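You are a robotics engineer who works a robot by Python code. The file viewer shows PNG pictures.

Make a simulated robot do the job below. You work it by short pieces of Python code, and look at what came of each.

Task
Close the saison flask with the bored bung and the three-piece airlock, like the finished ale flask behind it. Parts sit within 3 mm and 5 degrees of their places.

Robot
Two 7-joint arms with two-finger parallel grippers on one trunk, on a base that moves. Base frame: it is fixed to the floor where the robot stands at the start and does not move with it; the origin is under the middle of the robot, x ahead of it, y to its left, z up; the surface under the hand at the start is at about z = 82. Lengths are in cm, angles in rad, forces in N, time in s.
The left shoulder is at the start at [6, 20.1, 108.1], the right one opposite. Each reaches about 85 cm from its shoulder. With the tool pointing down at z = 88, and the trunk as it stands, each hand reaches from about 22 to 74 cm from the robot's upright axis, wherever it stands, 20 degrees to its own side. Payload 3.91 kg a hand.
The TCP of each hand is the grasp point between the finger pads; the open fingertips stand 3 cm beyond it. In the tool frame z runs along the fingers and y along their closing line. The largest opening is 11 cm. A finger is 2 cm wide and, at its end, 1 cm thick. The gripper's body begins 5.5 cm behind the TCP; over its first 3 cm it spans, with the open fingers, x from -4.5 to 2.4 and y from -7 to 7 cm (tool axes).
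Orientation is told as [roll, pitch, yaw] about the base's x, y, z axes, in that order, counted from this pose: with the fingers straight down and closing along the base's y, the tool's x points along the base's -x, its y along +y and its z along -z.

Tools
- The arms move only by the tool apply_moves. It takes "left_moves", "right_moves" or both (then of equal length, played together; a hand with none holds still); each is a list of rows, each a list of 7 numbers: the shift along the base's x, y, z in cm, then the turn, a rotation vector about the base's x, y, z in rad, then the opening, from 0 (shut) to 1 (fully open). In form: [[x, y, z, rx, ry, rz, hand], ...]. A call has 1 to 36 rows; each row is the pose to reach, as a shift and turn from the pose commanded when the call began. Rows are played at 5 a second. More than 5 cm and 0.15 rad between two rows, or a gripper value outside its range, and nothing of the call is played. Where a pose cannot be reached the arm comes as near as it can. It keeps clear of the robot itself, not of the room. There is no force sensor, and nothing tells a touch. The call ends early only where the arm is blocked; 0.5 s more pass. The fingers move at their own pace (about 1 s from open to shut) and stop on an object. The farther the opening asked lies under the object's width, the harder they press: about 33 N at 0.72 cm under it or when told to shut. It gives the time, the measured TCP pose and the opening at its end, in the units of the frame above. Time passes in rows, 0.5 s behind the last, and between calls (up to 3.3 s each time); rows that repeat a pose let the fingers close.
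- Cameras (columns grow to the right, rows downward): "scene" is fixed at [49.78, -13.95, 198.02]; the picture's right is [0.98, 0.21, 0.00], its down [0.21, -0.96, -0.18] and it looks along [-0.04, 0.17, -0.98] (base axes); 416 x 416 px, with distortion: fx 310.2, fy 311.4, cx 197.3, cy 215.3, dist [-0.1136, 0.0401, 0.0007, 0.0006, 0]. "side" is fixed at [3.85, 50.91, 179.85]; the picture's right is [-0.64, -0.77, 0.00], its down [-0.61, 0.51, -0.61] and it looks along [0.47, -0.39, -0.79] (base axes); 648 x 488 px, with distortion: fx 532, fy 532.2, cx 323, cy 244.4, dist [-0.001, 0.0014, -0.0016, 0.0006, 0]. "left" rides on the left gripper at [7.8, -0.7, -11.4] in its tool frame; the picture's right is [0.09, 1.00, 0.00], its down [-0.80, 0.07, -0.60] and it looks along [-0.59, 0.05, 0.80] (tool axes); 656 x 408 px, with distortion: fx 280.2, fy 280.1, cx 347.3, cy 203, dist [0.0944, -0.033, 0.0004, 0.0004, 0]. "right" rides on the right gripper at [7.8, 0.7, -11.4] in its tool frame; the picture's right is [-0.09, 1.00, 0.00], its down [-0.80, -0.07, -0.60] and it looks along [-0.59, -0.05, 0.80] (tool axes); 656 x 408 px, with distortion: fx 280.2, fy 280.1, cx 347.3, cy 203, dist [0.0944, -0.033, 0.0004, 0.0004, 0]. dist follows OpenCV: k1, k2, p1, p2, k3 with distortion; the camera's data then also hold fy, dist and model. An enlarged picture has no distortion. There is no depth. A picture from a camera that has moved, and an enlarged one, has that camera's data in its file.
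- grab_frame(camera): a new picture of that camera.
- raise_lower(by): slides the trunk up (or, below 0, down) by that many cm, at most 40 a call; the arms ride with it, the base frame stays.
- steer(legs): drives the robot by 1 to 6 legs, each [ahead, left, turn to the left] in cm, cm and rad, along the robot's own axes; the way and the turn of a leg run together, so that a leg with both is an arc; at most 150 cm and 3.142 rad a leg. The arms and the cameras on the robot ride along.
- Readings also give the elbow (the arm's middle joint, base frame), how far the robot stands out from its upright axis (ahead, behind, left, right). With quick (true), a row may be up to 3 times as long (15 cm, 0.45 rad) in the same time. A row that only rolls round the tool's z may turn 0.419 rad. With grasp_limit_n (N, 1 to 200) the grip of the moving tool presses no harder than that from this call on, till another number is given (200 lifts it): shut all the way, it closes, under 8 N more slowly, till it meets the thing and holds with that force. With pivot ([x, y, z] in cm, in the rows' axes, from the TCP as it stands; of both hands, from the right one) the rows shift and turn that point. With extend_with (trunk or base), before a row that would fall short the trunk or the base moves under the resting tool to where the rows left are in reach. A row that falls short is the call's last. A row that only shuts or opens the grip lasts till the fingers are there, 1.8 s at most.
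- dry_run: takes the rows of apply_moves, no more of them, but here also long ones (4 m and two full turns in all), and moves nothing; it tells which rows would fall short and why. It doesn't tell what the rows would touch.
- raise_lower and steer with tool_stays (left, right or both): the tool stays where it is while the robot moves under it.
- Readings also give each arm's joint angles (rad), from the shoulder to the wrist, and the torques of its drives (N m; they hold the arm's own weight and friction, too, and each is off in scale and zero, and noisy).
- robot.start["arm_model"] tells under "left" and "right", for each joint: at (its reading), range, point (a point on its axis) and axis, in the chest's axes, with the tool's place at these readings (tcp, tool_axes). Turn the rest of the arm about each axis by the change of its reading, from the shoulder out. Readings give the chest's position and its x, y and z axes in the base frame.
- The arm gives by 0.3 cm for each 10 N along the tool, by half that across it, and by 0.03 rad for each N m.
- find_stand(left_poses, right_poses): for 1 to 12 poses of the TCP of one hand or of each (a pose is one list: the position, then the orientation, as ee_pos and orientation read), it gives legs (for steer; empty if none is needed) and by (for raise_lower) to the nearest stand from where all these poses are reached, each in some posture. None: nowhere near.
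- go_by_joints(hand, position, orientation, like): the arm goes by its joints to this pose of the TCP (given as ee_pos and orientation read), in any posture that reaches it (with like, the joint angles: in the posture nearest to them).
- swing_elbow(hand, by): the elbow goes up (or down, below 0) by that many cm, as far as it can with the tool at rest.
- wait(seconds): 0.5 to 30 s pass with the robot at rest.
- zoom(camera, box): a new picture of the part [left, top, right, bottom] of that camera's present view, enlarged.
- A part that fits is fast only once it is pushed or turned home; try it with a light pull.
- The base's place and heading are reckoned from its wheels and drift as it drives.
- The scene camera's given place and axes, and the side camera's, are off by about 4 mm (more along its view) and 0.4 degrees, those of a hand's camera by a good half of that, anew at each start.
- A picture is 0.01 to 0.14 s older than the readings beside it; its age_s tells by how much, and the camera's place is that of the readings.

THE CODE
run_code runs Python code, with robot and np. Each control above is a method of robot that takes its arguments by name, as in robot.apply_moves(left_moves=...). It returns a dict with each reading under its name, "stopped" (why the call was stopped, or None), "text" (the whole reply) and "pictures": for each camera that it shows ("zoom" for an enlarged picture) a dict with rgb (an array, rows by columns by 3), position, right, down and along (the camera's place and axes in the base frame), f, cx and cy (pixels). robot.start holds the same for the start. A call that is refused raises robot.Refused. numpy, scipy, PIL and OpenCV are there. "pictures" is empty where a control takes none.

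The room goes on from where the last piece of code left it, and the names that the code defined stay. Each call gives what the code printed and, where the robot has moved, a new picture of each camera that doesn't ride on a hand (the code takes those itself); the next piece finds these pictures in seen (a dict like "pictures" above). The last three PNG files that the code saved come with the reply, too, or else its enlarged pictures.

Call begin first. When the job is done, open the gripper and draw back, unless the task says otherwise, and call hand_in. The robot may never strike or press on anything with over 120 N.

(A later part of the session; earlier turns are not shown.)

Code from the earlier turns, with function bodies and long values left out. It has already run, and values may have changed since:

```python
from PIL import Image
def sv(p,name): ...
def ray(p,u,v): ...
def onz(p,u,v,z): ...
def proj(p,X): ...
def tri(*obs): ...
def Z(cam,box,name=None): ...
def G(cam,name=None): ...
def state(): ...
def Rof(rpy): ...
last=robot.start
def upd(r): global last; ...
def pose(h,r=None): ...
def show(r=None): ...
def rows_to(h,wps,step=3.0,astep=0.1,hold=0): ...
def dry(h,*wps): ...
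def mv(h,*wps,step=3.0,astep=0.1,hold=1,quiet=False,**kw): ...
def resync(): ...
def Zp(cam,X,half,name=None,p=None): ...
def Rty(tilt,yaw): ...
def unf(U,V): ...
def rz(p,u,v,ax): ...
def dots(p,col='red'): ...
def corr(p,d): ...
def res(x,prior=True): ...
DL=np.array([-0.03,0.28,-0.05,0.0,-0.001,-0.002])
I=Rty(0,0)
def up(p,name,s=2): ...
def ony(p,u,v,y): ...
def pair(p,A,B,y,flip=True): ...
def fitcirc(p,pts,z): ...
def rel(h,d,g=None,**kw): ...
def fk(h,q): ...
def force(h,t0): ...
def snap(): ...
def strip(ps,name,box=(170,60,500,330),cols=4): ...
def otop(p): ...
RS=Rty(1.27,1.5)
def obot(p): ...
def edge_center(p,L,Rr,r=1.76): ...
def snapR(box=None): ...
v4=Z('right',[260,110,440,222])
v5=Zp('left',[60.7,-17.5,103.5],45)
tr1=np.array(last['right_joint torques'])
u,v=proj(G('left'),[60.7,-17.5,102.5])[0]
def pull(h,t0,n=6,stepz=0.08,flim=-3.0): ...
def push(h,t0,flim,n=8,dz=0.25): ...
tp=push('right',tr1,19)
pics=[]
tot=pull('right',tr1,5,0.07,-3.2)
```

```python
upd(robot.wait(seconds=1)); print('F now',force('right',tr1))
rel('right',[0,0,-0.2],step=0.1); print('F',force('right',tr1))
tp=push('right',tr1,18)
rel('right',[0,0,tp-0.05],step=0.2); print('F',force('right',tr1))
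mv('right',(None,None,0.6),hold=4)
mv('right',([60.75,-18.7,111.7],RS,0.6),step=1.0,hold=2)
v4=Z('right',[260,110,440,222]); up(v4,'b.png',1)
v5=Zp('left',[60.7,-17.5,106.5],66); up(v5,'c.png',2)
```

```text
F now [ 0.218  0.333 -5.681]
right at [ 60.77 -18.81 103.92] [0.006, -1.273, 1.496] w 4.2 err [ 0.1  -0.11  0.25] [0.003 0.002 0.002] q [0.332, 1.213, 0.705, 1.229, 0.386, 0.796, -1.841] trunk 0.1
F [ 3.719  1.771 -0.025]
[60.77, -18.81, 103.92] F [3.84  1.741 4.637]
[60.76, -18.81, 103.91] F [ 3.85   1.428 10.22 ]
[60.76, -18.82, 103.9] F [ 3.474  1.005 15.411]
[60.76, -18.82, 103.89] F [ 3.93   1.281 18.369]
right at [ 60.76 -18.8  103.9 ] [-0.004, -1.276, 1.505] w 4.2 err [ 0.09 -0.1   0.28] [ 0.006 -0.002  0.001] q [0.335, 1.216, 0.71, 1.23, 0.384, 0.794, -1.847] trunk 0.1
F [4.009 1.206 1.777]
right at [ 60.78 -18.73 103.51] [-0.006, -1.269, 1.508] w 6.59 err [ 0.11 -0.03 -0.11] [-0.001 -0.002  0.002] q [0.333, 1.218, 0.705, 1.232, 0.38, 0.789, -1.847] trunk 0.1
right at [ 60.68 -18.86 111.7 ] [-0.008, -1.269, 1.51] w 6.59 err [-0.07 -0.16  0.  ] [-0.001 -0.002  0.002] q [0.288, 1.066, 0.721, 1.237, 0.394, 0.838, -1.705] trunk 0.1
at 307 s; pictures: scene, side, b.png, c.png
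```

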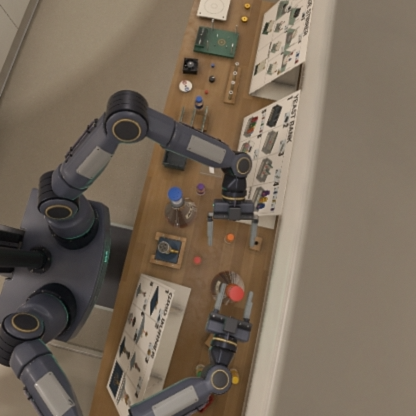

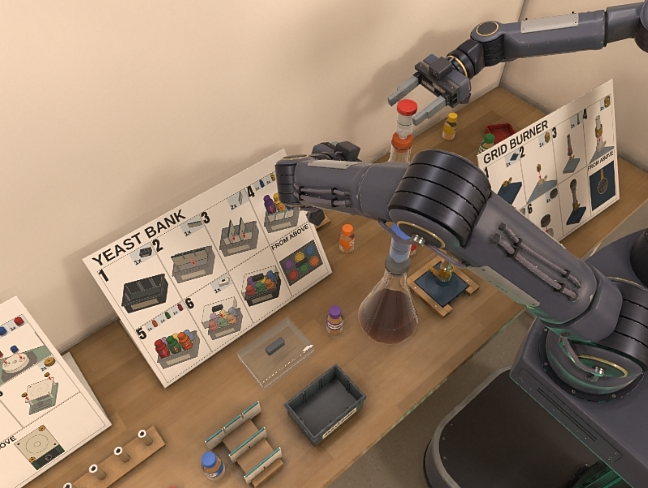

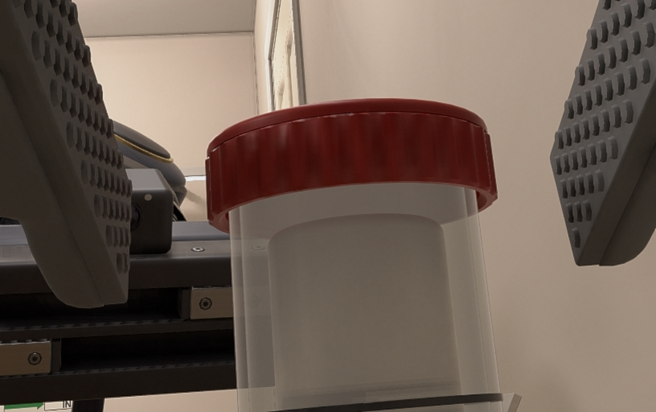

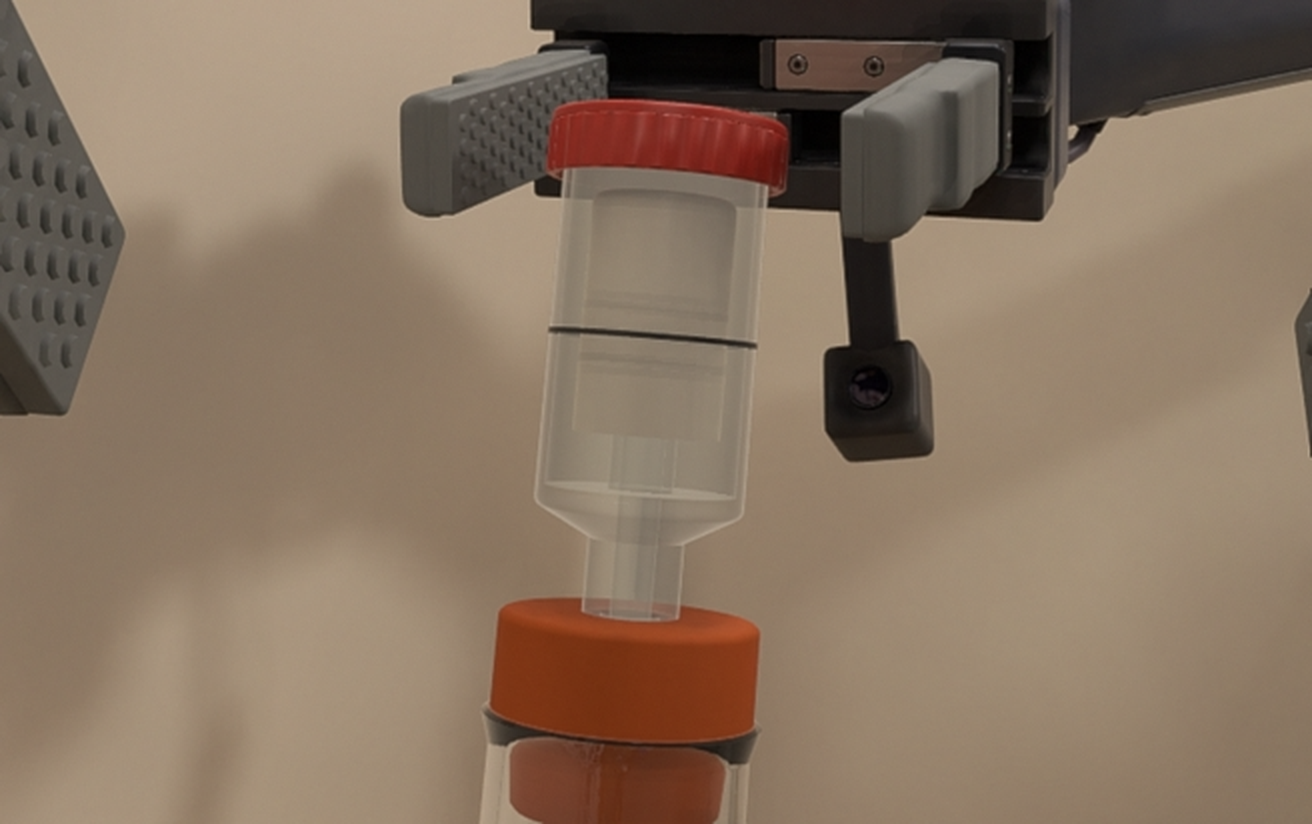

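```python
rel('right',[0.08,0,0.3],g=0.43)
tr2=np.array(last['right_joint torques'])
BX=[262,100,442,212]
u,v=proj(G('left'),[60.7,-17.5,106.3])[0]; BX=[int(u-104),int(v-65),int(u+104),int(v+65)]
pics=[]; snap()
mv('right',(None,None,0.0),hold=5,grasp_limit_n=14); print('F',force('right',tr2)); snap()
tot=pull('right',tr2,5,0.07,-3.0)
rel('right',[0,0,-tot-0.1],step=0.15); print('F',force('right',tr2)); snap()
strip(pics,'a.png',box=(240,0,420,408),cols=8)
```

```text
right at [ 60.92 -18.69 111.86] [-0.007, -1.267, 1.507] w 4.76 err [ 0.09  0.01 -0.14] [-0.003 -0.002  0.   ] q [0.283, 1.065, 0.721, 1.229, 0.393, 0.843, -1.698] trunk 0.1
right at [ 60.91 -18.7  111.9 ] [0.008, -1.266, 1.494] w 3.93 err [ 0.08  0.   -0.1 ] [-0.004  0.003  0.002] q [0.281, 1.065, 0.717, 1.223, 0.393, 0.85, -1.693] trunk 0.1
F [-3.136 -0.863 -0.182]
0 [60.74, -18.76, 112.37] F [-2.529 -0.29   1.034]
right at [ 60.82 -18.76 111.95] [0.011, -1.267, 1.496] w 3.93 err [-0.01 -0.06  0.05] [-0.003  0.003  0.007] q [0.281, 1.065, 0.719, 1.225, 0.393, 0.85, -1.693] trunk 0.1
F [-2.494  0.355  0.869]
at 312 s; pictures: scene, side, a.png
```

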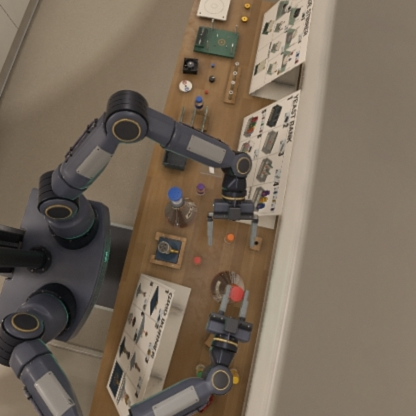

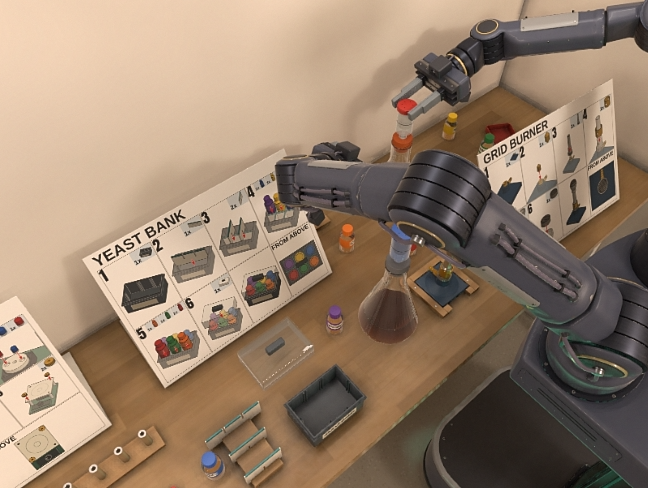

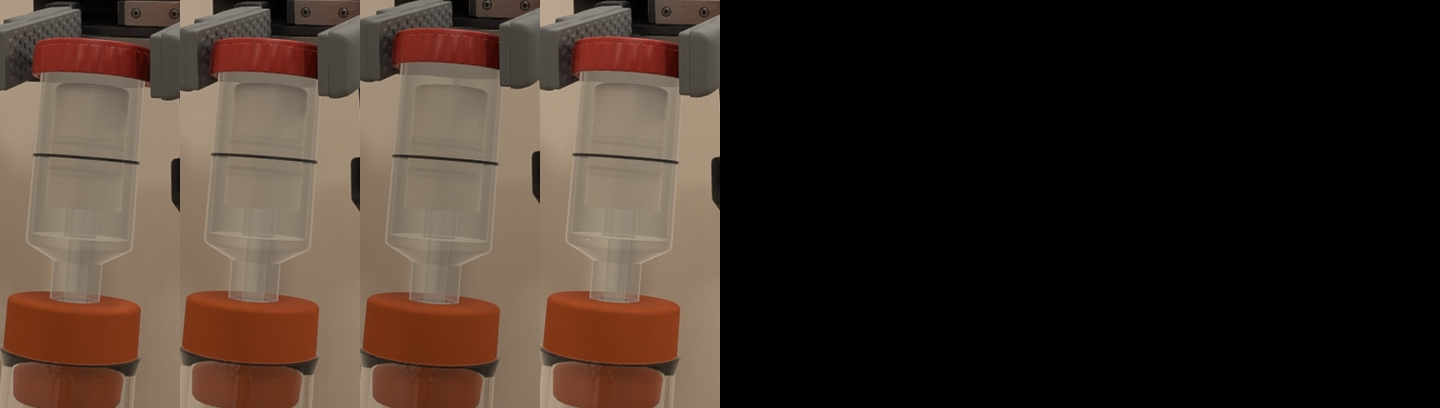

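```python
def lidpos(p):
    im=p['rgb'].astype(float)[::-1,::-1]; m=(im[...,0]>2.0*im[...,1])&(im[...,2]>0.7*im[...,1])&(im[...,0]>70)
    m2=(im[...,0]>2.0*im[...,1])&(im[...,2]<0.6*im[...,1])&(im[...,0]>70)
    a_=np.nonzero(m[:200,310:350].mean(1)>0.5)[0]; b_=200+np.nonzero(m2[200:,270:285].mean(1)>0.5)[0]
    g=im[130:190,310:350].mean((1,2))
    return dict(lid=(int(a_.min()),int(a_.max())),line=int(130+np.argmin(g)),bung=int(b_.min()))
print([lidpos(p) for p in pics])
rel('right',[-0.1,0,0]); print('F',force('right',tr2))
mv('right',(None,None,0.0),hold=3,grasp_limit_n=200)
def softpull(dz=0.45,lim=4):
    mv('right',(None,None,0.42),hold=3,quiet=True); a_=lidpos(snap())
    mv('right',(None,None,0.0),hold=8,grasp_limit_n=lim,quiet=True); t0=np.array(last['right_joint torques']); b_=lidpos(snap())
    rel('right',[0,0,dz],step=0.06,quiet=True); F=force('right',t0); c_=lidpos(snap())
    print('open',a_,'grip',b_,'w',last['right_gripper_width'],'pulled',c_,'F',F)
pics=[]
tp=push('right',tr2,9,dz=0.2); print(lidpos(snap()))
rel('right',[0,0,tp-0.15],step=0.2); print('F',force('right',tr2))
softpull()
strip(pics,'a.png',box=(240,0,420,408),cols=4)
```

```text
[{'lid': (40, 71), 'line': 158, 'bung': 293}, {'lid': (40, 71), 'line': 157, 'bung': 293}, {'lid': (30, 61), 'line': 159, 'bung': 294}, {'lid': (39, 70), 'line': 157, 'bung': 293}]
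right at [ 60.79 -18.81 111.94] [0.005, -1.267, 1.495] w 3.93 err [ 0.06 -0.11  0.04] [-0.003  0.002 -0.   ] q [0.284, 1.063, 0.719, 1.229, 0.393, 0.846, -1.695] trunk 0.1
F [-0.863  1.331 -0.468]
right at [ 60.8  -18.75 111.9 ] [0.01, -1.269, 1.491] w 3.9 err [ 0.07 -0.05  0.  ] [-0.001  0.003  0.001] q [0.283, 1.065, 0.719, 1.225, 0.393, 0.85, -1.693] trunk 0.1
[60.79, -18.73, 111.94] F [-2.239  1.013  3.742]
[60.82, -18.76, 111.92] F [-1.971  0.723  7.705]
[60.78, -18.76, 111.91] F [-0.537  1.952 10.861]
{'lid': (42, 73), 'line': 158, 'bung': 294}
right at [ 60.83 -18.77 111.93] [0.003, -1.272, 1.497] w 3.9 err [ 0.1  -0.07  0.18] [ 0.002  0.001 -0.   ] q [0.286, 1.068, 0.723, 1.227, 0.393, 0.846, -1.698] trunk 0.1
F [-1.126  0.243  3.859]
open {'lid': (42, 73), 'line': 159, 'bung': 294} grip {'lid': (41, 72), 'line': 158, 'bung': 293} w 3.96 pulled {'lid': (27, 58), 'line': 143, 'bung': 280} F [ 0.184 -0.117 -0.881]
at 325 s; pictures: scene, side, a.png
```

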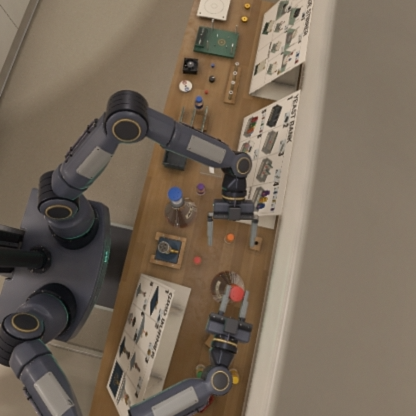

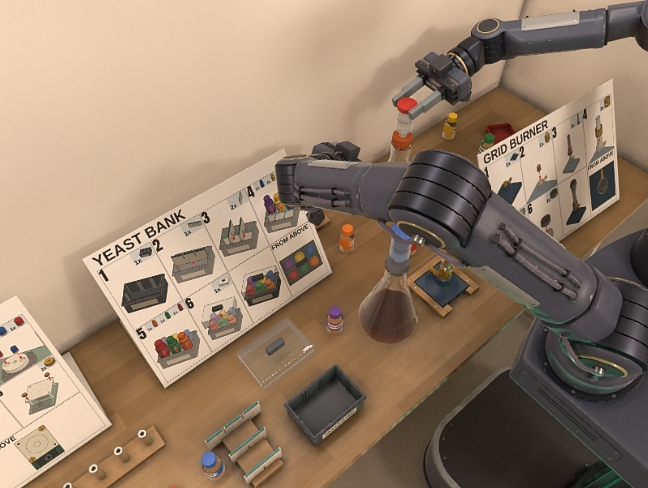

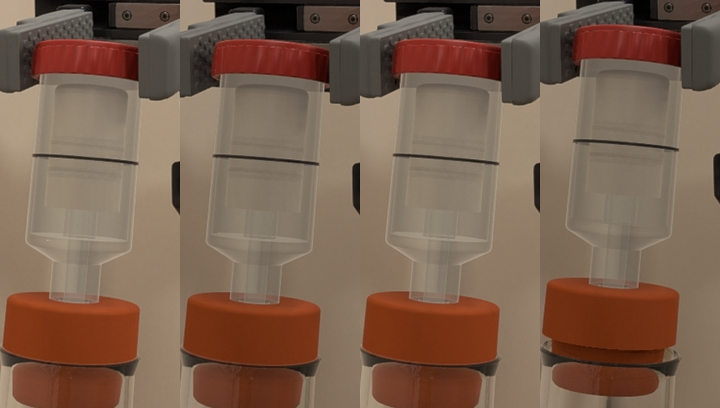

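```python
t0=np.array(last['right_joint torques'])
rel('right',[0,0,-0.5],step=0.08); print('F',force('right',t0)); pics=[]; print(lidpos(snap()))
mv('right',(None,None,0.6),hold=4); print(lidpos(snap()))
mv('right',([60.7,-18.7,103.9],RS,0.6),step=1.0,hold=2)
mv('right',(None,None,0.46),hold=2); print(lidpos(snap()))
v4=Z('right',[280,120,420,207]); up(v4,'b.png',2)
```

```text
right at [ 60.89 -18.89 111.79] [0.007, -1.27, 1.494] w 3.96 err [ 0.16 -0.19  0.09] [0.    0.002 0.001] q [0.291, 1.066, 0.724, 1.236, 0.393, 0.841, -1.702] trunk 0.1
F [-0.118  0.156  2.406]
{'lid': (41, 72), 'line': 158, 'bung': 293}
right at [ 60.77 -18.79 111.66] [0.009, -1.269, 1.491] w 6.54 err [ 0.04 -0.09 -0.04] [-0.001  0.003 -0.   ] q [0.29, 1.068, 0.724, 1.236, 0.393, 0.841, -1.702] trunk 0.1
{'lid': (41, 72), 'line': 158, 'bung': 294}
right at [ 60.75 -18.92 104.  ] [0.009, -1.269, 1.491] w 6.54 err [ 0.05 -0.22  0.1 ] [-0.001  0.003 -0.   ] q [0.326, 1.206, 0.693, 1.23, 0.4, 0.801, -1.847] trunk 0.1
right at [ 60.8  -18.84 104.01] [0.002, -1.269, 1.499] w 5.35 err [ 0.1  -0.14  0.11] [-0.001  0.001  0.001] q [0.325, 1.206, 0.693, 1.229, 0.396, 0.799, -1.847] trunk 0.1
{'lid': (41, 72), 'line': 158, 'bung': 294}
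at 333 s; pictures: scene, side, b.png
```

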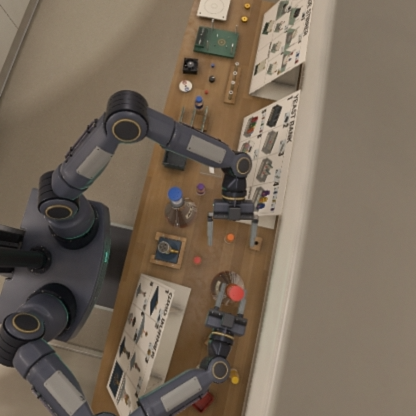

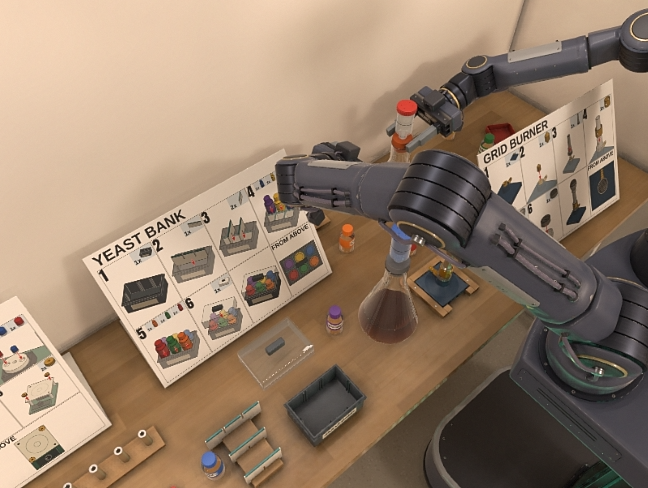

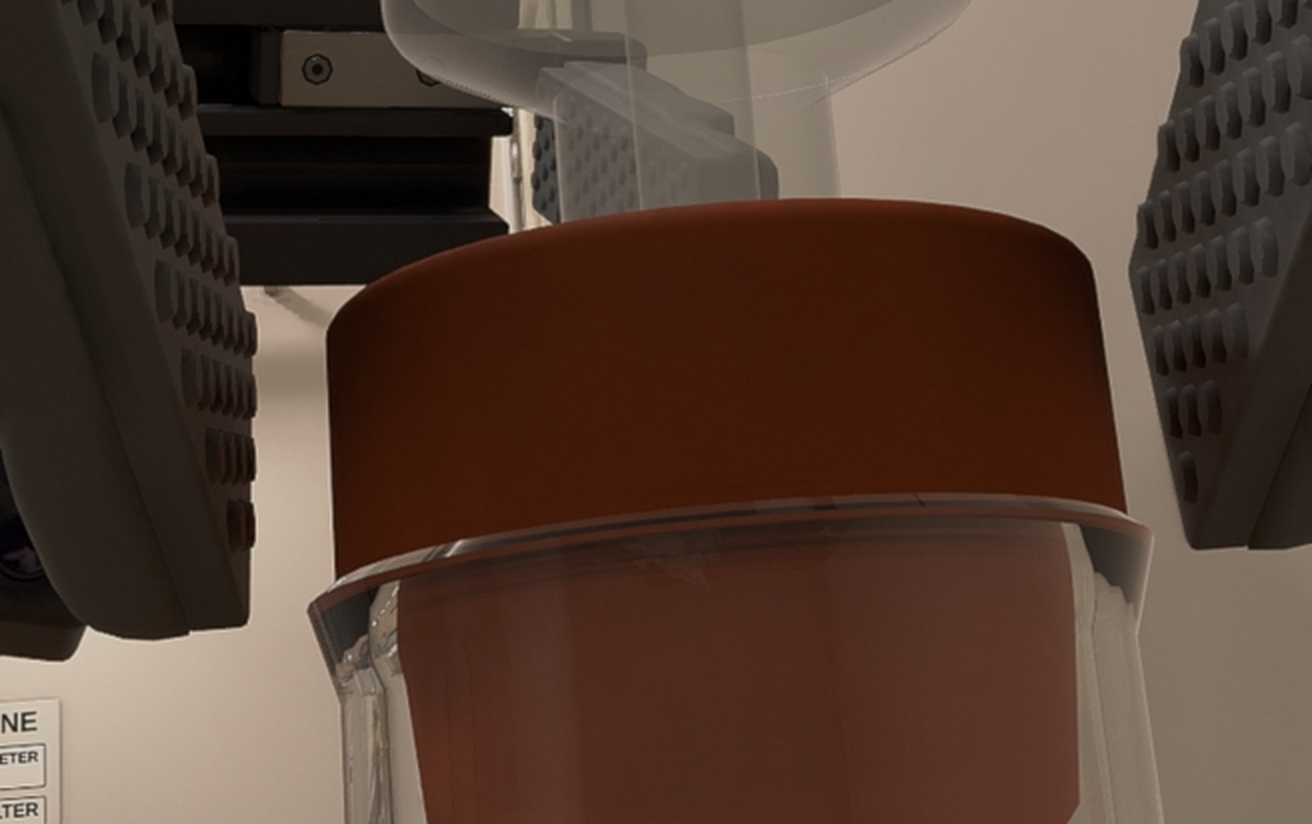

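```python
rel('right',[0.06,0,0.0])
tr1=np.array(last['right_joint torques'])
mv('right',(None,None,0.0),hold=6,grasp_limit_n=8); print('F',force('right',tr1))
mv('right',(None,None,0.0),hold=3,grasp_limit_n=200); print('F',force('right',tr1)); print(lidpos(snap()))
tp=push('right',tr1,17); print(lidpos(snap()))
rel('right',[0,0,tp-0.08],step=0.2); print('F',force('right',tr1))
mv('right',(None,None,0.6),hold=4); print(lidpos(snap()))
mv('right',([60.75,-18.7,112.0],RS,0.6),step=1.0,hold=2)
mv('right',(None,None,0.44),hold=2); print(lidpos(snap()))
v4=Z('right',[280,120,420,207]); up(v4,'b.png',2)
```

```text
right at [ 60.76 -18.86 103.99] [0.014, -1.269, 1.488] w 4.94 err [-0.   -0.16  0.09] [-0.001  0.004  0.001] q [0.325, 1.206, 0.691, 1.229, 0.396, 0.801, -1.843] trunk 0.1
right at [ 60.78 -18.83 103.96] [-0.002, -1.27, 1.505] w 4.23 err [ 0.02 -0.13  0.06] [-0.    -0.001  0.003] q [0.326, 1.208, 0.693, 1.227, 0.396, 0.801, -1.847] trunk 0.1
F [-2.091 -1.373  2.979]
right at [ 60.78 -18.83 103.96] [-0.002, -1.27, 1.505] w 4.16 err [ 0.02 -0.13  0.06] [-0.    -0.001  0.003] q [0.326, 1.208, 0.693, 1.225, 0.396, 0.803, -1.847] trunk 0.1
F [-1.417 -0.996  2.875]
{'lid': (42, 73), 'line': 159, 'bung': 295}
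[60.78, -18.83, 103.95] F [-1.381 -0.696  6.601]
[60.73, -18.86, 103.97] F [-1.894 -0.903 10.607]
[60.73, -18.87, 103.95] F [-1.741 -1.619 16.433]
[60.73, -18.87, 103.94] F [-1.257 -0.965 19.607]
{'lid': (41, 73), 'line': 158, 'bung': 297}
right at [ 60.75 -18.84 103.96] [-0.002, -1.275, 1.505] w 4.16 err [-0.01 -0.14  0.14] [ 0.005 -0.001  0.003] q [0.328, 1.211, 0.696, 1.225, 0.394, 0.806, -1.848] trunk 0.1
F [-2.564 -1.387  2.032]
right at [ 60.88 -18.93 103.89] [0.002, -1.275, 1.503] w 6.56 err [ 0.12 -0.23  0.07] [0.005 0.    0.005] q [0.326, 1.213, 0.696, 1.22, 0.394, 0.808, -1.847] trunk 0.1
{'lid': (41, 73), 'line': 158, 'bung': 294}
right at [ 60.7  -18.92 111.97] [0.0, -1.275, 1.503] w 6.56 err [-0.05 -0.22 -0.03] [ 0.005 -0.     0.003] q [0.283, 1.061, 0.714, 1.23, 0.408, 0.852, -1.707] trunk 0.1
right at [ 60.73 -18.89 111.98] [0.002, -1.274, 1.5] w 4.87 err [-0.02 -0.19 -0.02] [0.004 0.    0.002] q [0.281, 1.061, 0.714, 1.229, 0.408, 0.852, -1.705] trunk 0.1
{'lid': (41, 72), 'line': 158, 'bung': 293}
at 348 s; pictures: scene, side, b.png
```

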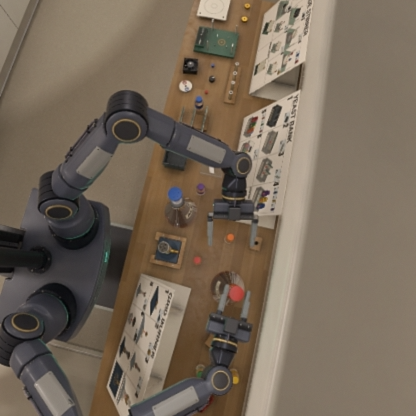

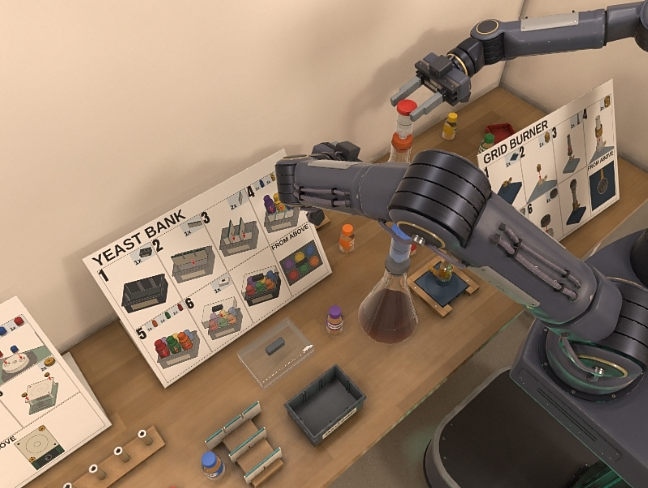

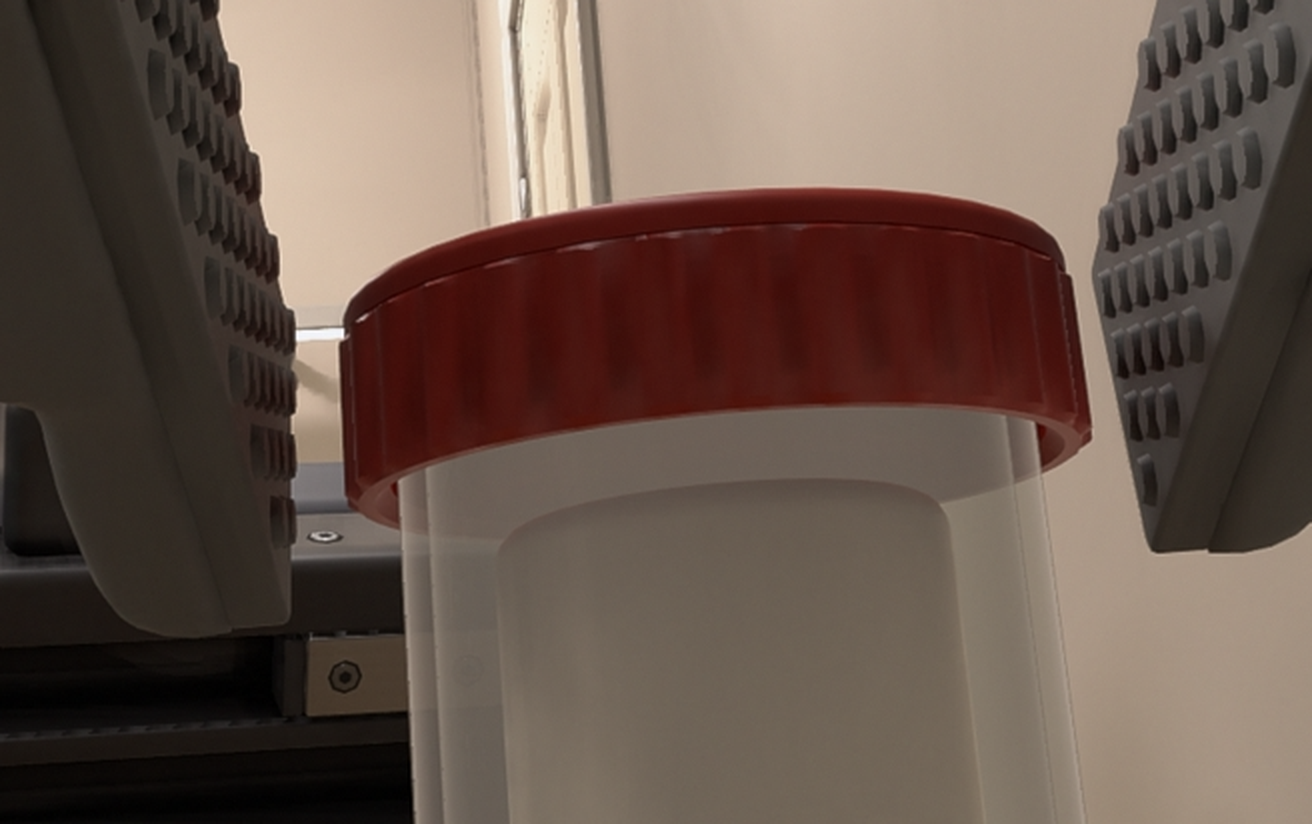

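```python
pics=[]
rel('right',[0.03,0,0]); print(lidpos(snap()))
t0=np.array(last['right_joint torques'])
mv('right',(None,None,0.0),hold=8,grasp_limit_n=4); print('F',force('right',t0),lidpos(snap()))
for i in range(4):
    rel('right',[0,0,0.13],step=0.045,quiet=True); print(last['right_ee_pos'],last['right_gripper_width'],'F',force('right',t0),lidpos(snap()))
strip(pics,'a.png',box=(240,0,440,408),cols=6)
```

```text
right at [ 60.76 -18.96 112.03] [0.002, -1.274, 1.5] w 4.87 err [-0.02 -0.26  0.03] [0.004 0.    0.002] q [0.281, 1.061, 0.712, 1.225, 0.407, 0.855, -1.705] trunk 0.1
{'lid': (41, 72), 'line': 158, 'bung': 293}
right at [ 60.72 -18.91 112.05] [0.016, -1.27, 1.489] w 3.96 err [-0.06 -0.21  0.05] [0.    0.005 0.004] q [0.279, 1.061, 0.71, 1.223, 0.407, 0.857, -1.698] trunk 0.1
F [-2.043 -0.457  2.17 ] {'lid': (41, 72), 'line': 158, 'bung': 293}
[60.95, -18.94, 112.03] 3.96 F [-1.474 -0.454 -0.643] {'lid': (41, 72), 'line': 158, 'bung': 293}
[60.81, -18.84, 112.26] 3.97 F [-0.502  0.084 -4.571] {'lid': (41, 72), 'line': 158, 'bung': 293}
[60.79, -18.7, 112.24] 3.97 F [-2.26  -1.86  -3.048] {'lid': (41, 72), 'line': 158, 'bung': 293}
[60.81, -18.68, 112.28] 3.96 F [-1.084 -0.796 -4.24 ] {'lid': (40, 71), 'line': 157, 'bung': 293}
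at 356 s; pictures: scene, side, a.png
```

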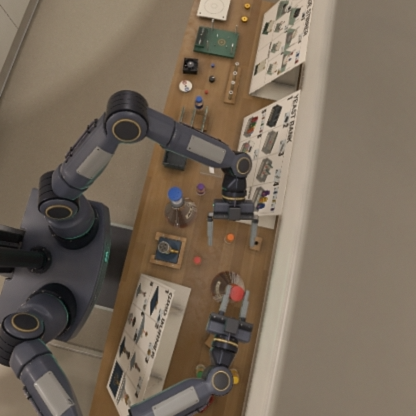

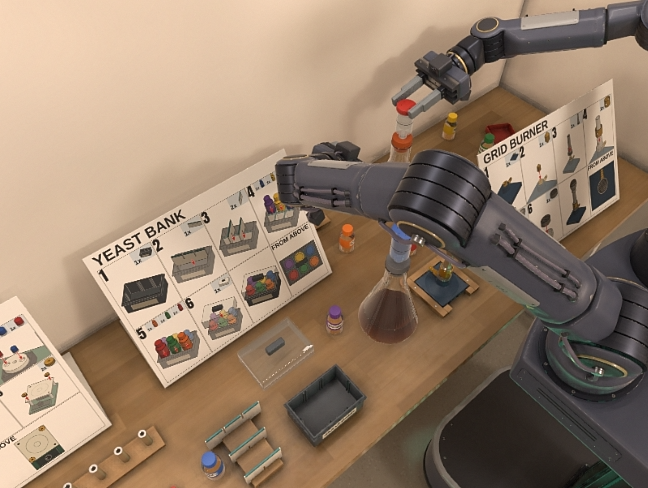

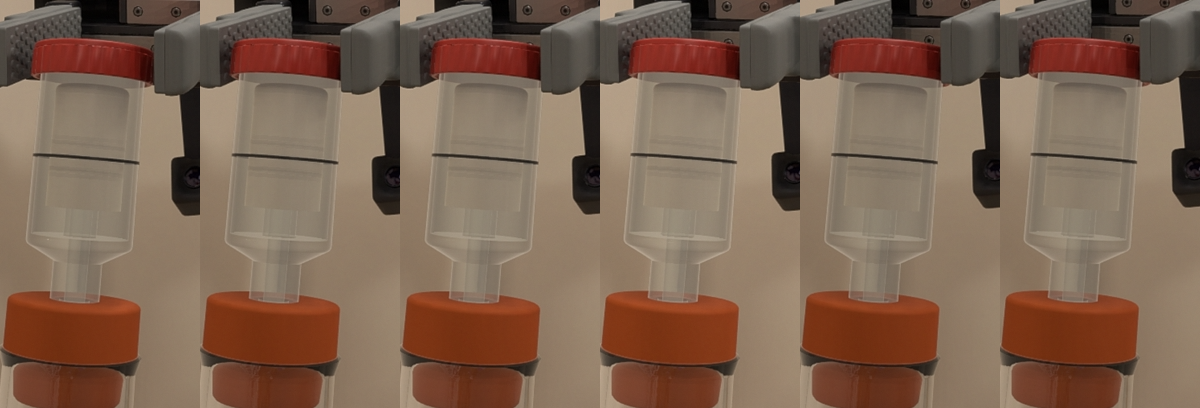

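```python
mv('right',(None,None,0.7),hold=5,grasp_limit_n=200)
mv('right',([60.3,-26,114],RS,0.7),step=1.2)
mv('right',([58,-32,112.5],Rty(1.15,1.42),1),step=2,hold=2); print(last['right_elbow'],last['stands out'])
fL=Zp('left',[60.7,-17.5,106.2],64); up(fL,'a.png',2)
fR=Zp('right',[60.7,-17.5,106.2],64); up(fR,'b.png',2)
```

```text
right at [ 60.87 -18.7  112.49] [-0.008, -1.271, 1.513] w 7.69 err [ 0.09  0.   -0.03] [ 0.001 -0.002  0.005] q [0.276, 1.052, 0.712, 1.225, 0.405, 0.855, -1.696] trunk 0.1
right at [ 60.4  -26.07 114.05] [-0.007, -1.271, 1.513] w 7.69 err [ 0.1  -0.07  0.05] [ 0.001 -0.002  0.006] q [0.41, 0.97, 0.728, 1.241, 0.403, 0.99, -1.71] trunk 0.1
right at [ 58.13 -32.09 112.44] [0.006, -1.151, 1.419] w 10.99 err [ 0.13 -0.09 -0.06] [0.001 0.002 0.004] q [0.529, 0.833, 0.693, 1.396, 0.379, 0.948, -1.712] trunk 0.1
[28.17, -61.86, 131.92] [64.8, 28.7, 43.9, 47.7]
at 362 s; pictures: scene, side, a.png, b.png
```

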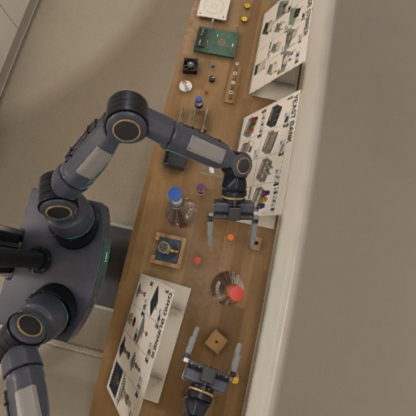

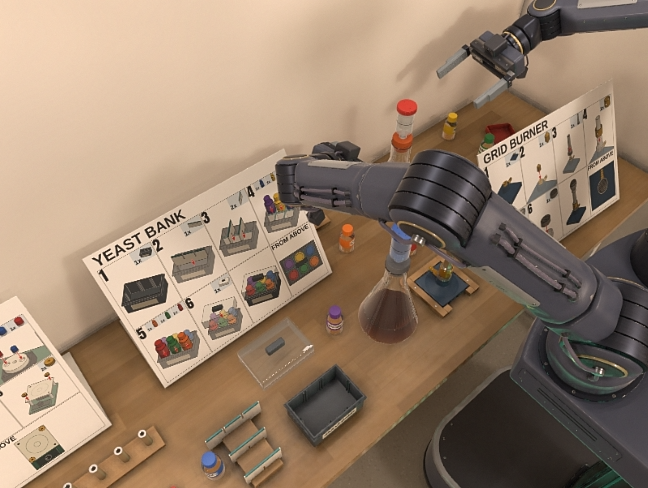

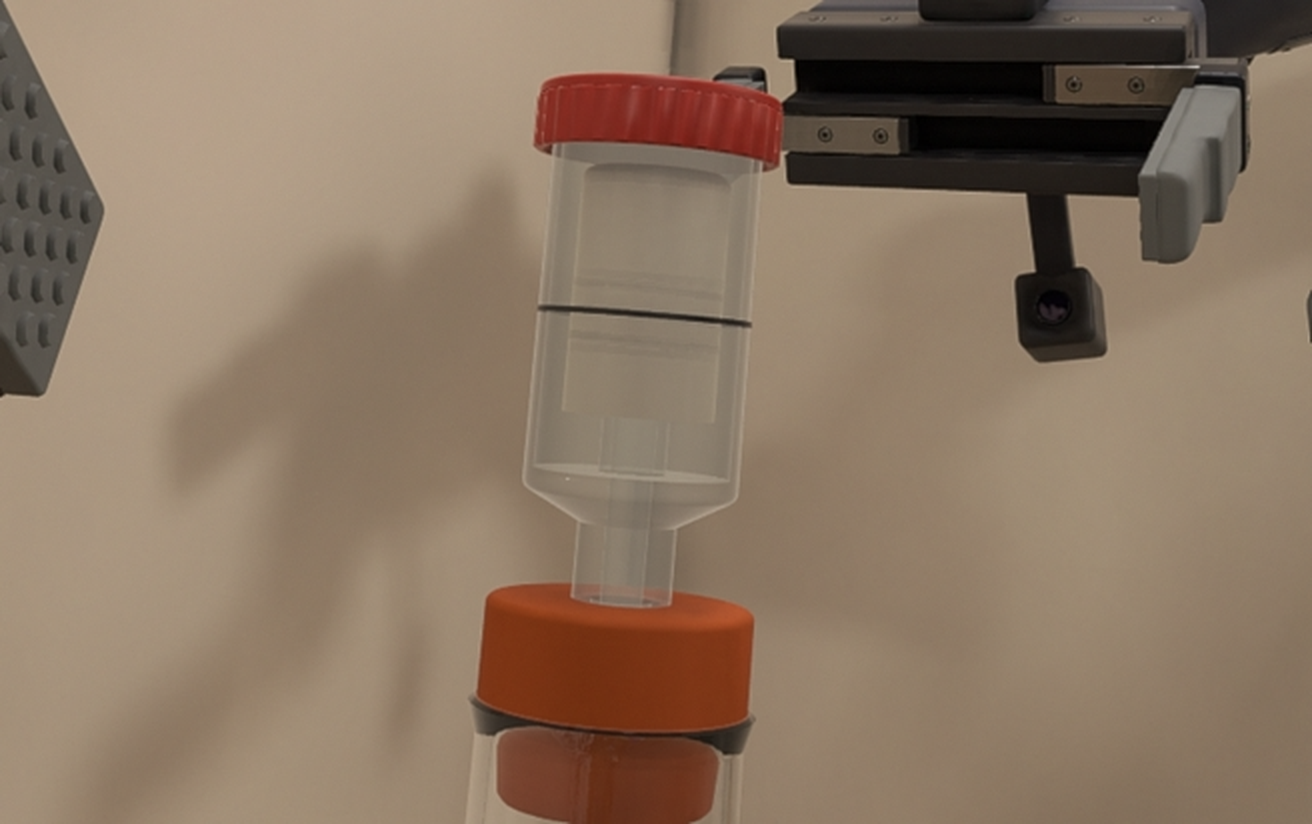

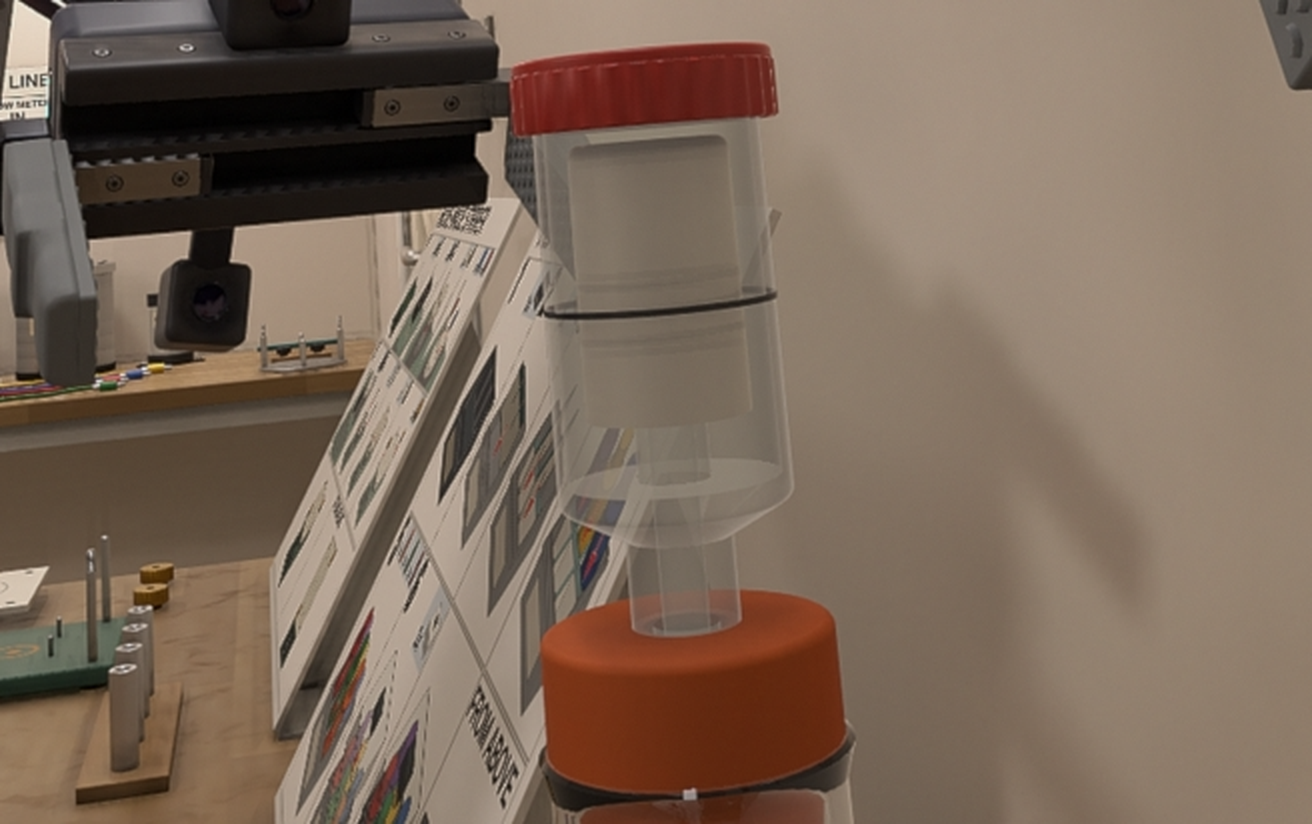

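```python
fc=corr(fL,DL); ax=np.array([60.8,-17.5])
rimz=np.mean([rz(fc,*unf(*q),ax)[1] for q in [(469,700),(756,719)]])
model=dict(lidtop=111.19,lidbot=110.135,line=107.6,bellbot=106.025,bodybot=104.825,flangetop=103.11)
for n,pts in dict(lidtop=[(539,88),(782,103)],lidbot=[(534,148),(779,166)],line=[(538,307),(752,325)],bellbot=[(563,411),(715,423)],bodybot=[(523,483),(738,499)],flangetop=[(485,595),(754,612)],rim=[(469,700),(756,719)]).items():
    zz_=np.mean([rz(fc,*unf(*q),ax)[1] for q in pts]); print(n,'above rim %.2f'%(zz_-rimz),'model %.2f'%(model.get(n,101.515)-101.515),pair(fc,pts[0],pts[1],-17.5))
mv('right',([56,-37,118],Rty(0.8,1.4),1),([50,-40,124],Rty(0.3,0.9),1))
mv('left',([55,0,118],Rty(0.5,-1.1),1),([47,2,124],I,1),([54,-16,124],I,1),astep=0.12)
fT=Zp('left',[60.8,-17.5,107],36,'a.png')
mv('left',([45,8,124],I,1))
Z('side',[350,90,458,171],'b.png')
s0=robot.start['pictures']['scene']['rgb']; s_=G('scene')['rgb']
Image.fromarray(np.hstack([s0[:,120:320],s_[:,120:320]])).resize((1000,1040),Image.LANCZOS).save('c.png')
show()
```

```text
lidtop above rim 9.79 model 9.67 x 60.98 z 111.72 r 2.11 tilt 0.015
lidbot above rim 8.76 model 8.62 x 60.96 z 110.68 r 2.12 tilt 0.018
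line above rim 6.16 model 6.08 x 60.92 z 108.06 r 1.82 tilt 0.007
bellbot above rim 4.53 model 4.51 x 60.86 z 106.43 r 1.28 tilt -0.011
bodybot above rim 3.36 model 3.31 x 60.91 z 105.25 r 1.80 tilt -0.025
flangetop above rim 1.61 model 1.59 x 60.95 z 103.48 r 2.23 tilt -0.049
rim above rim 0.00 model 0.00 x 60.92 z 101.86 r 2.36 tilt -0.059
right at [ 50.1  -40.12 124.04] [-0.001, -0.302, 0.904] w 10.99 err [ 0.1  -0.12  0.04] [ 0.001 -0.002  0.004] q [0.054, 0.297, 0.316, 1.415, -0.251, 1.295, -0.641] trunk 0.1
left at [ 53.85 -15.96 123.99] [0.0, 0.002, 0.001] w 10.99 err [-0.15  0.04 -0.01] [-0.     0.002  0.001] q [-0.606, 0.712, -0.305, 0.949, -0.127, 1.627, 0.356] trunk 0.1
left at [ 44.67   8.13 123.96] [0.0, 0.002, -0.001] w 10.99 err [-0.33  0.13 -0.04] [ 0.     0.002 -0.001] q [-0.351, 0.234, -0.415, 1.396, -0.255, 1.513, -0.044] trunk 0.1
left [44.67, 8.13, 123.96] [0.0, 0.002, -0.001] w 10.99 q [-0.351, 0.234, -0.415, 1.396, -0.255, 1.513, -0.044] elbow [13.38, 6.61, 146.33]
right [50.06, -40.14, 123.92] [0.0, -0.299, 0.907] w 10.99 q [0.054, 0.297, 0.316, 1.415, -0.253, 1.293, -0.641] elbow [16.11, -53.76, 144.59]
base [0.07, -22.12, 0.001] trunk [-58.9, 0.1] t 373.8
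at 374 s; pictures: scene, side, a.png, b.png, c.png
```

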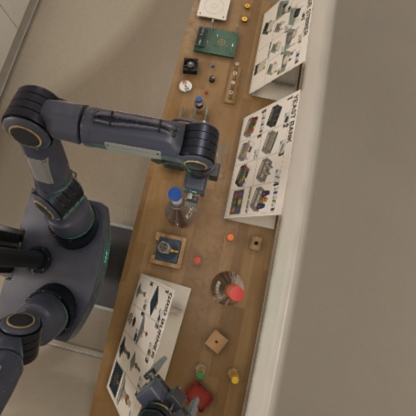

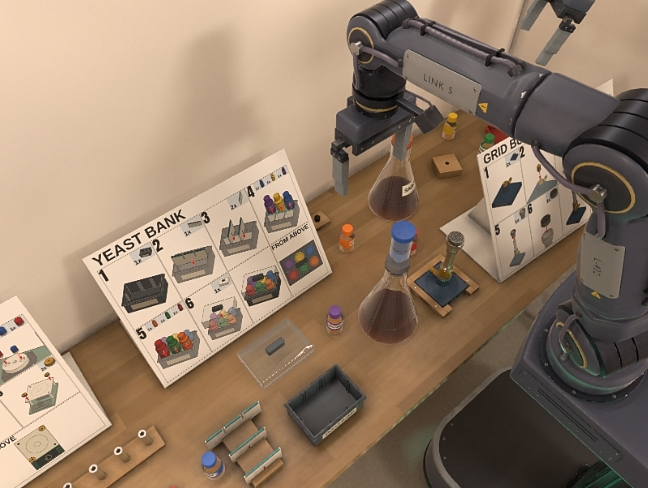

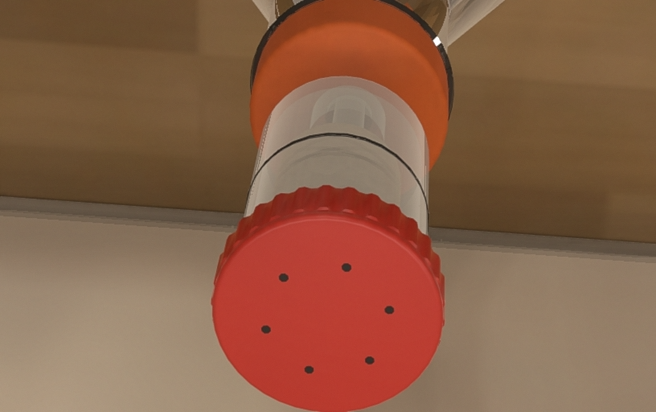

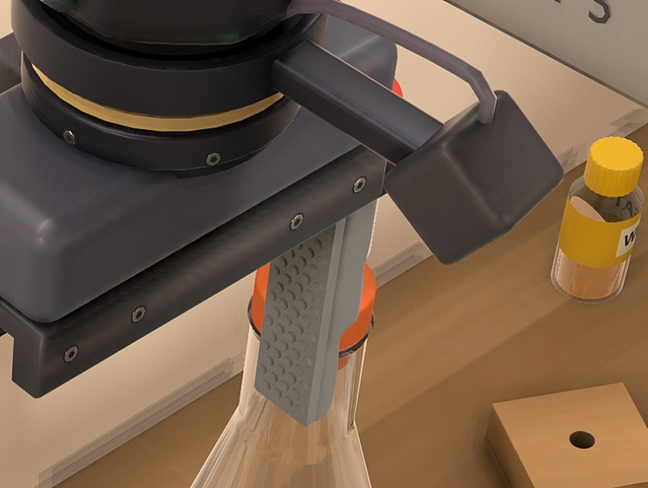

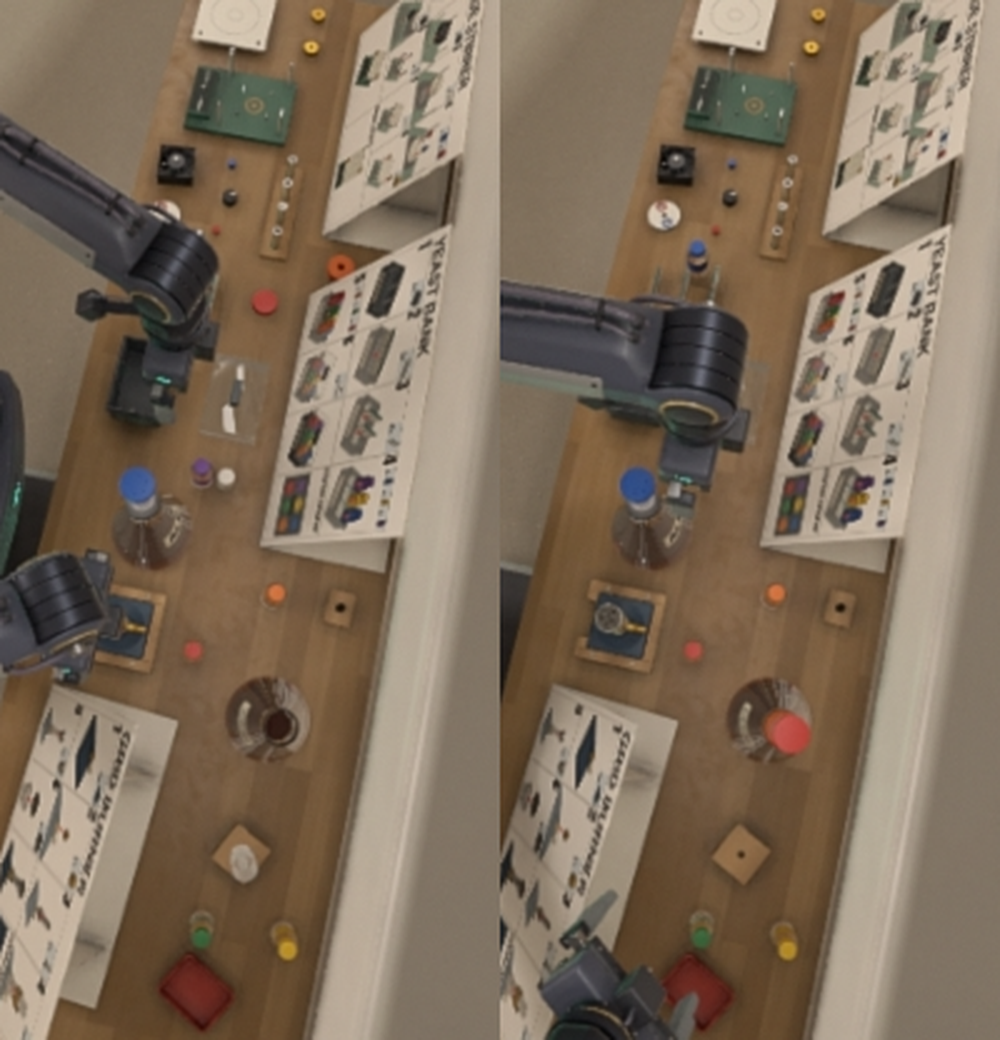

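```python
mv('left',([36,22,124],I,1))
upd(robot.wait(seconds=2))
Z('side',[350,90,458,171],'a.png')
Z('side',[250,85,600,350],'b.png')
show()
```

```text
left at [ 35.91  22.12 123.91] [-0.002, 0.0, -0.001] w 10.99 err [-0.09  0.12 -0.09] [-0.002  0.    -0.001] q [-0.136, 0.033, -0.55, 1.457, -0.3, 1.515, -0.419] trunk 0.1
left [35.92, 22.09, 123.9] [0.0, 0.002, -0.001] w 10.99 q [-0.138, 0.033, -0.55, 1.457, -0.3, 1.515, -0.417] elbow [7.07, 9.57, 146.41]
right [50.06, -40.11, 123.93] [-0.001, -0.301, 0.906] w 10.99 q [0.054, 0.298, 0.316, 1.415, -0.253, 1.295, -0.641] elbow [16.53, -54.05, 144.76]
base [0.07, -22.12, 0.001] trunk [-58.9, 0.1] t 377.6
at 378 s; pictures: scene, side, a.png, b.png
```

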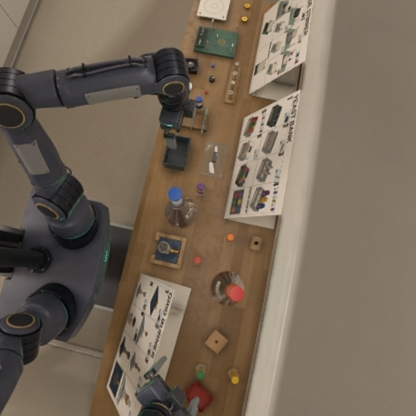

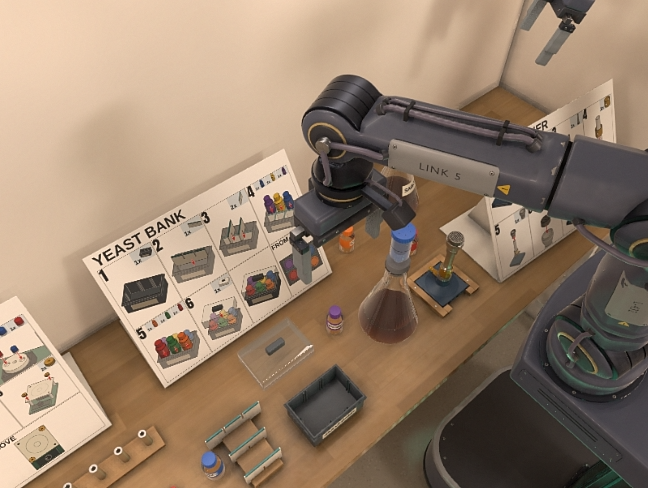

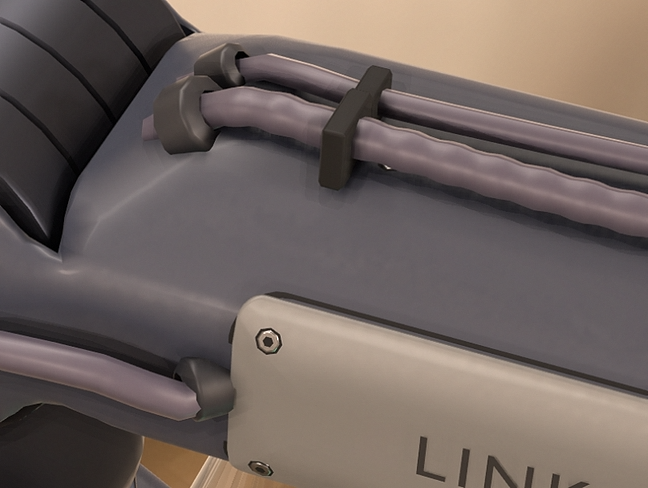

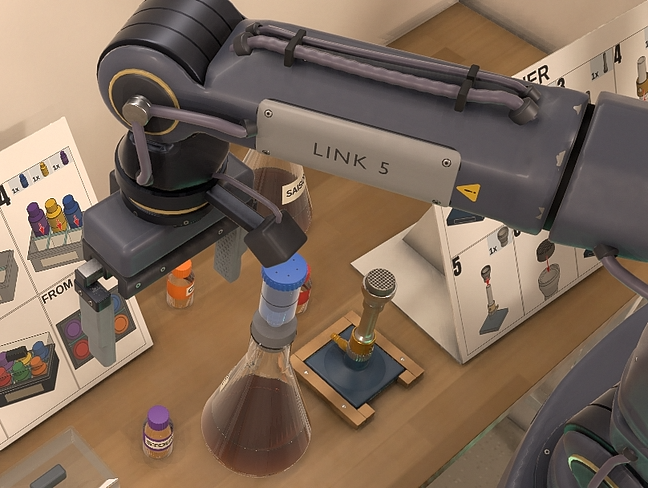

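Request:
hand_in()

```text
Handed in.
```

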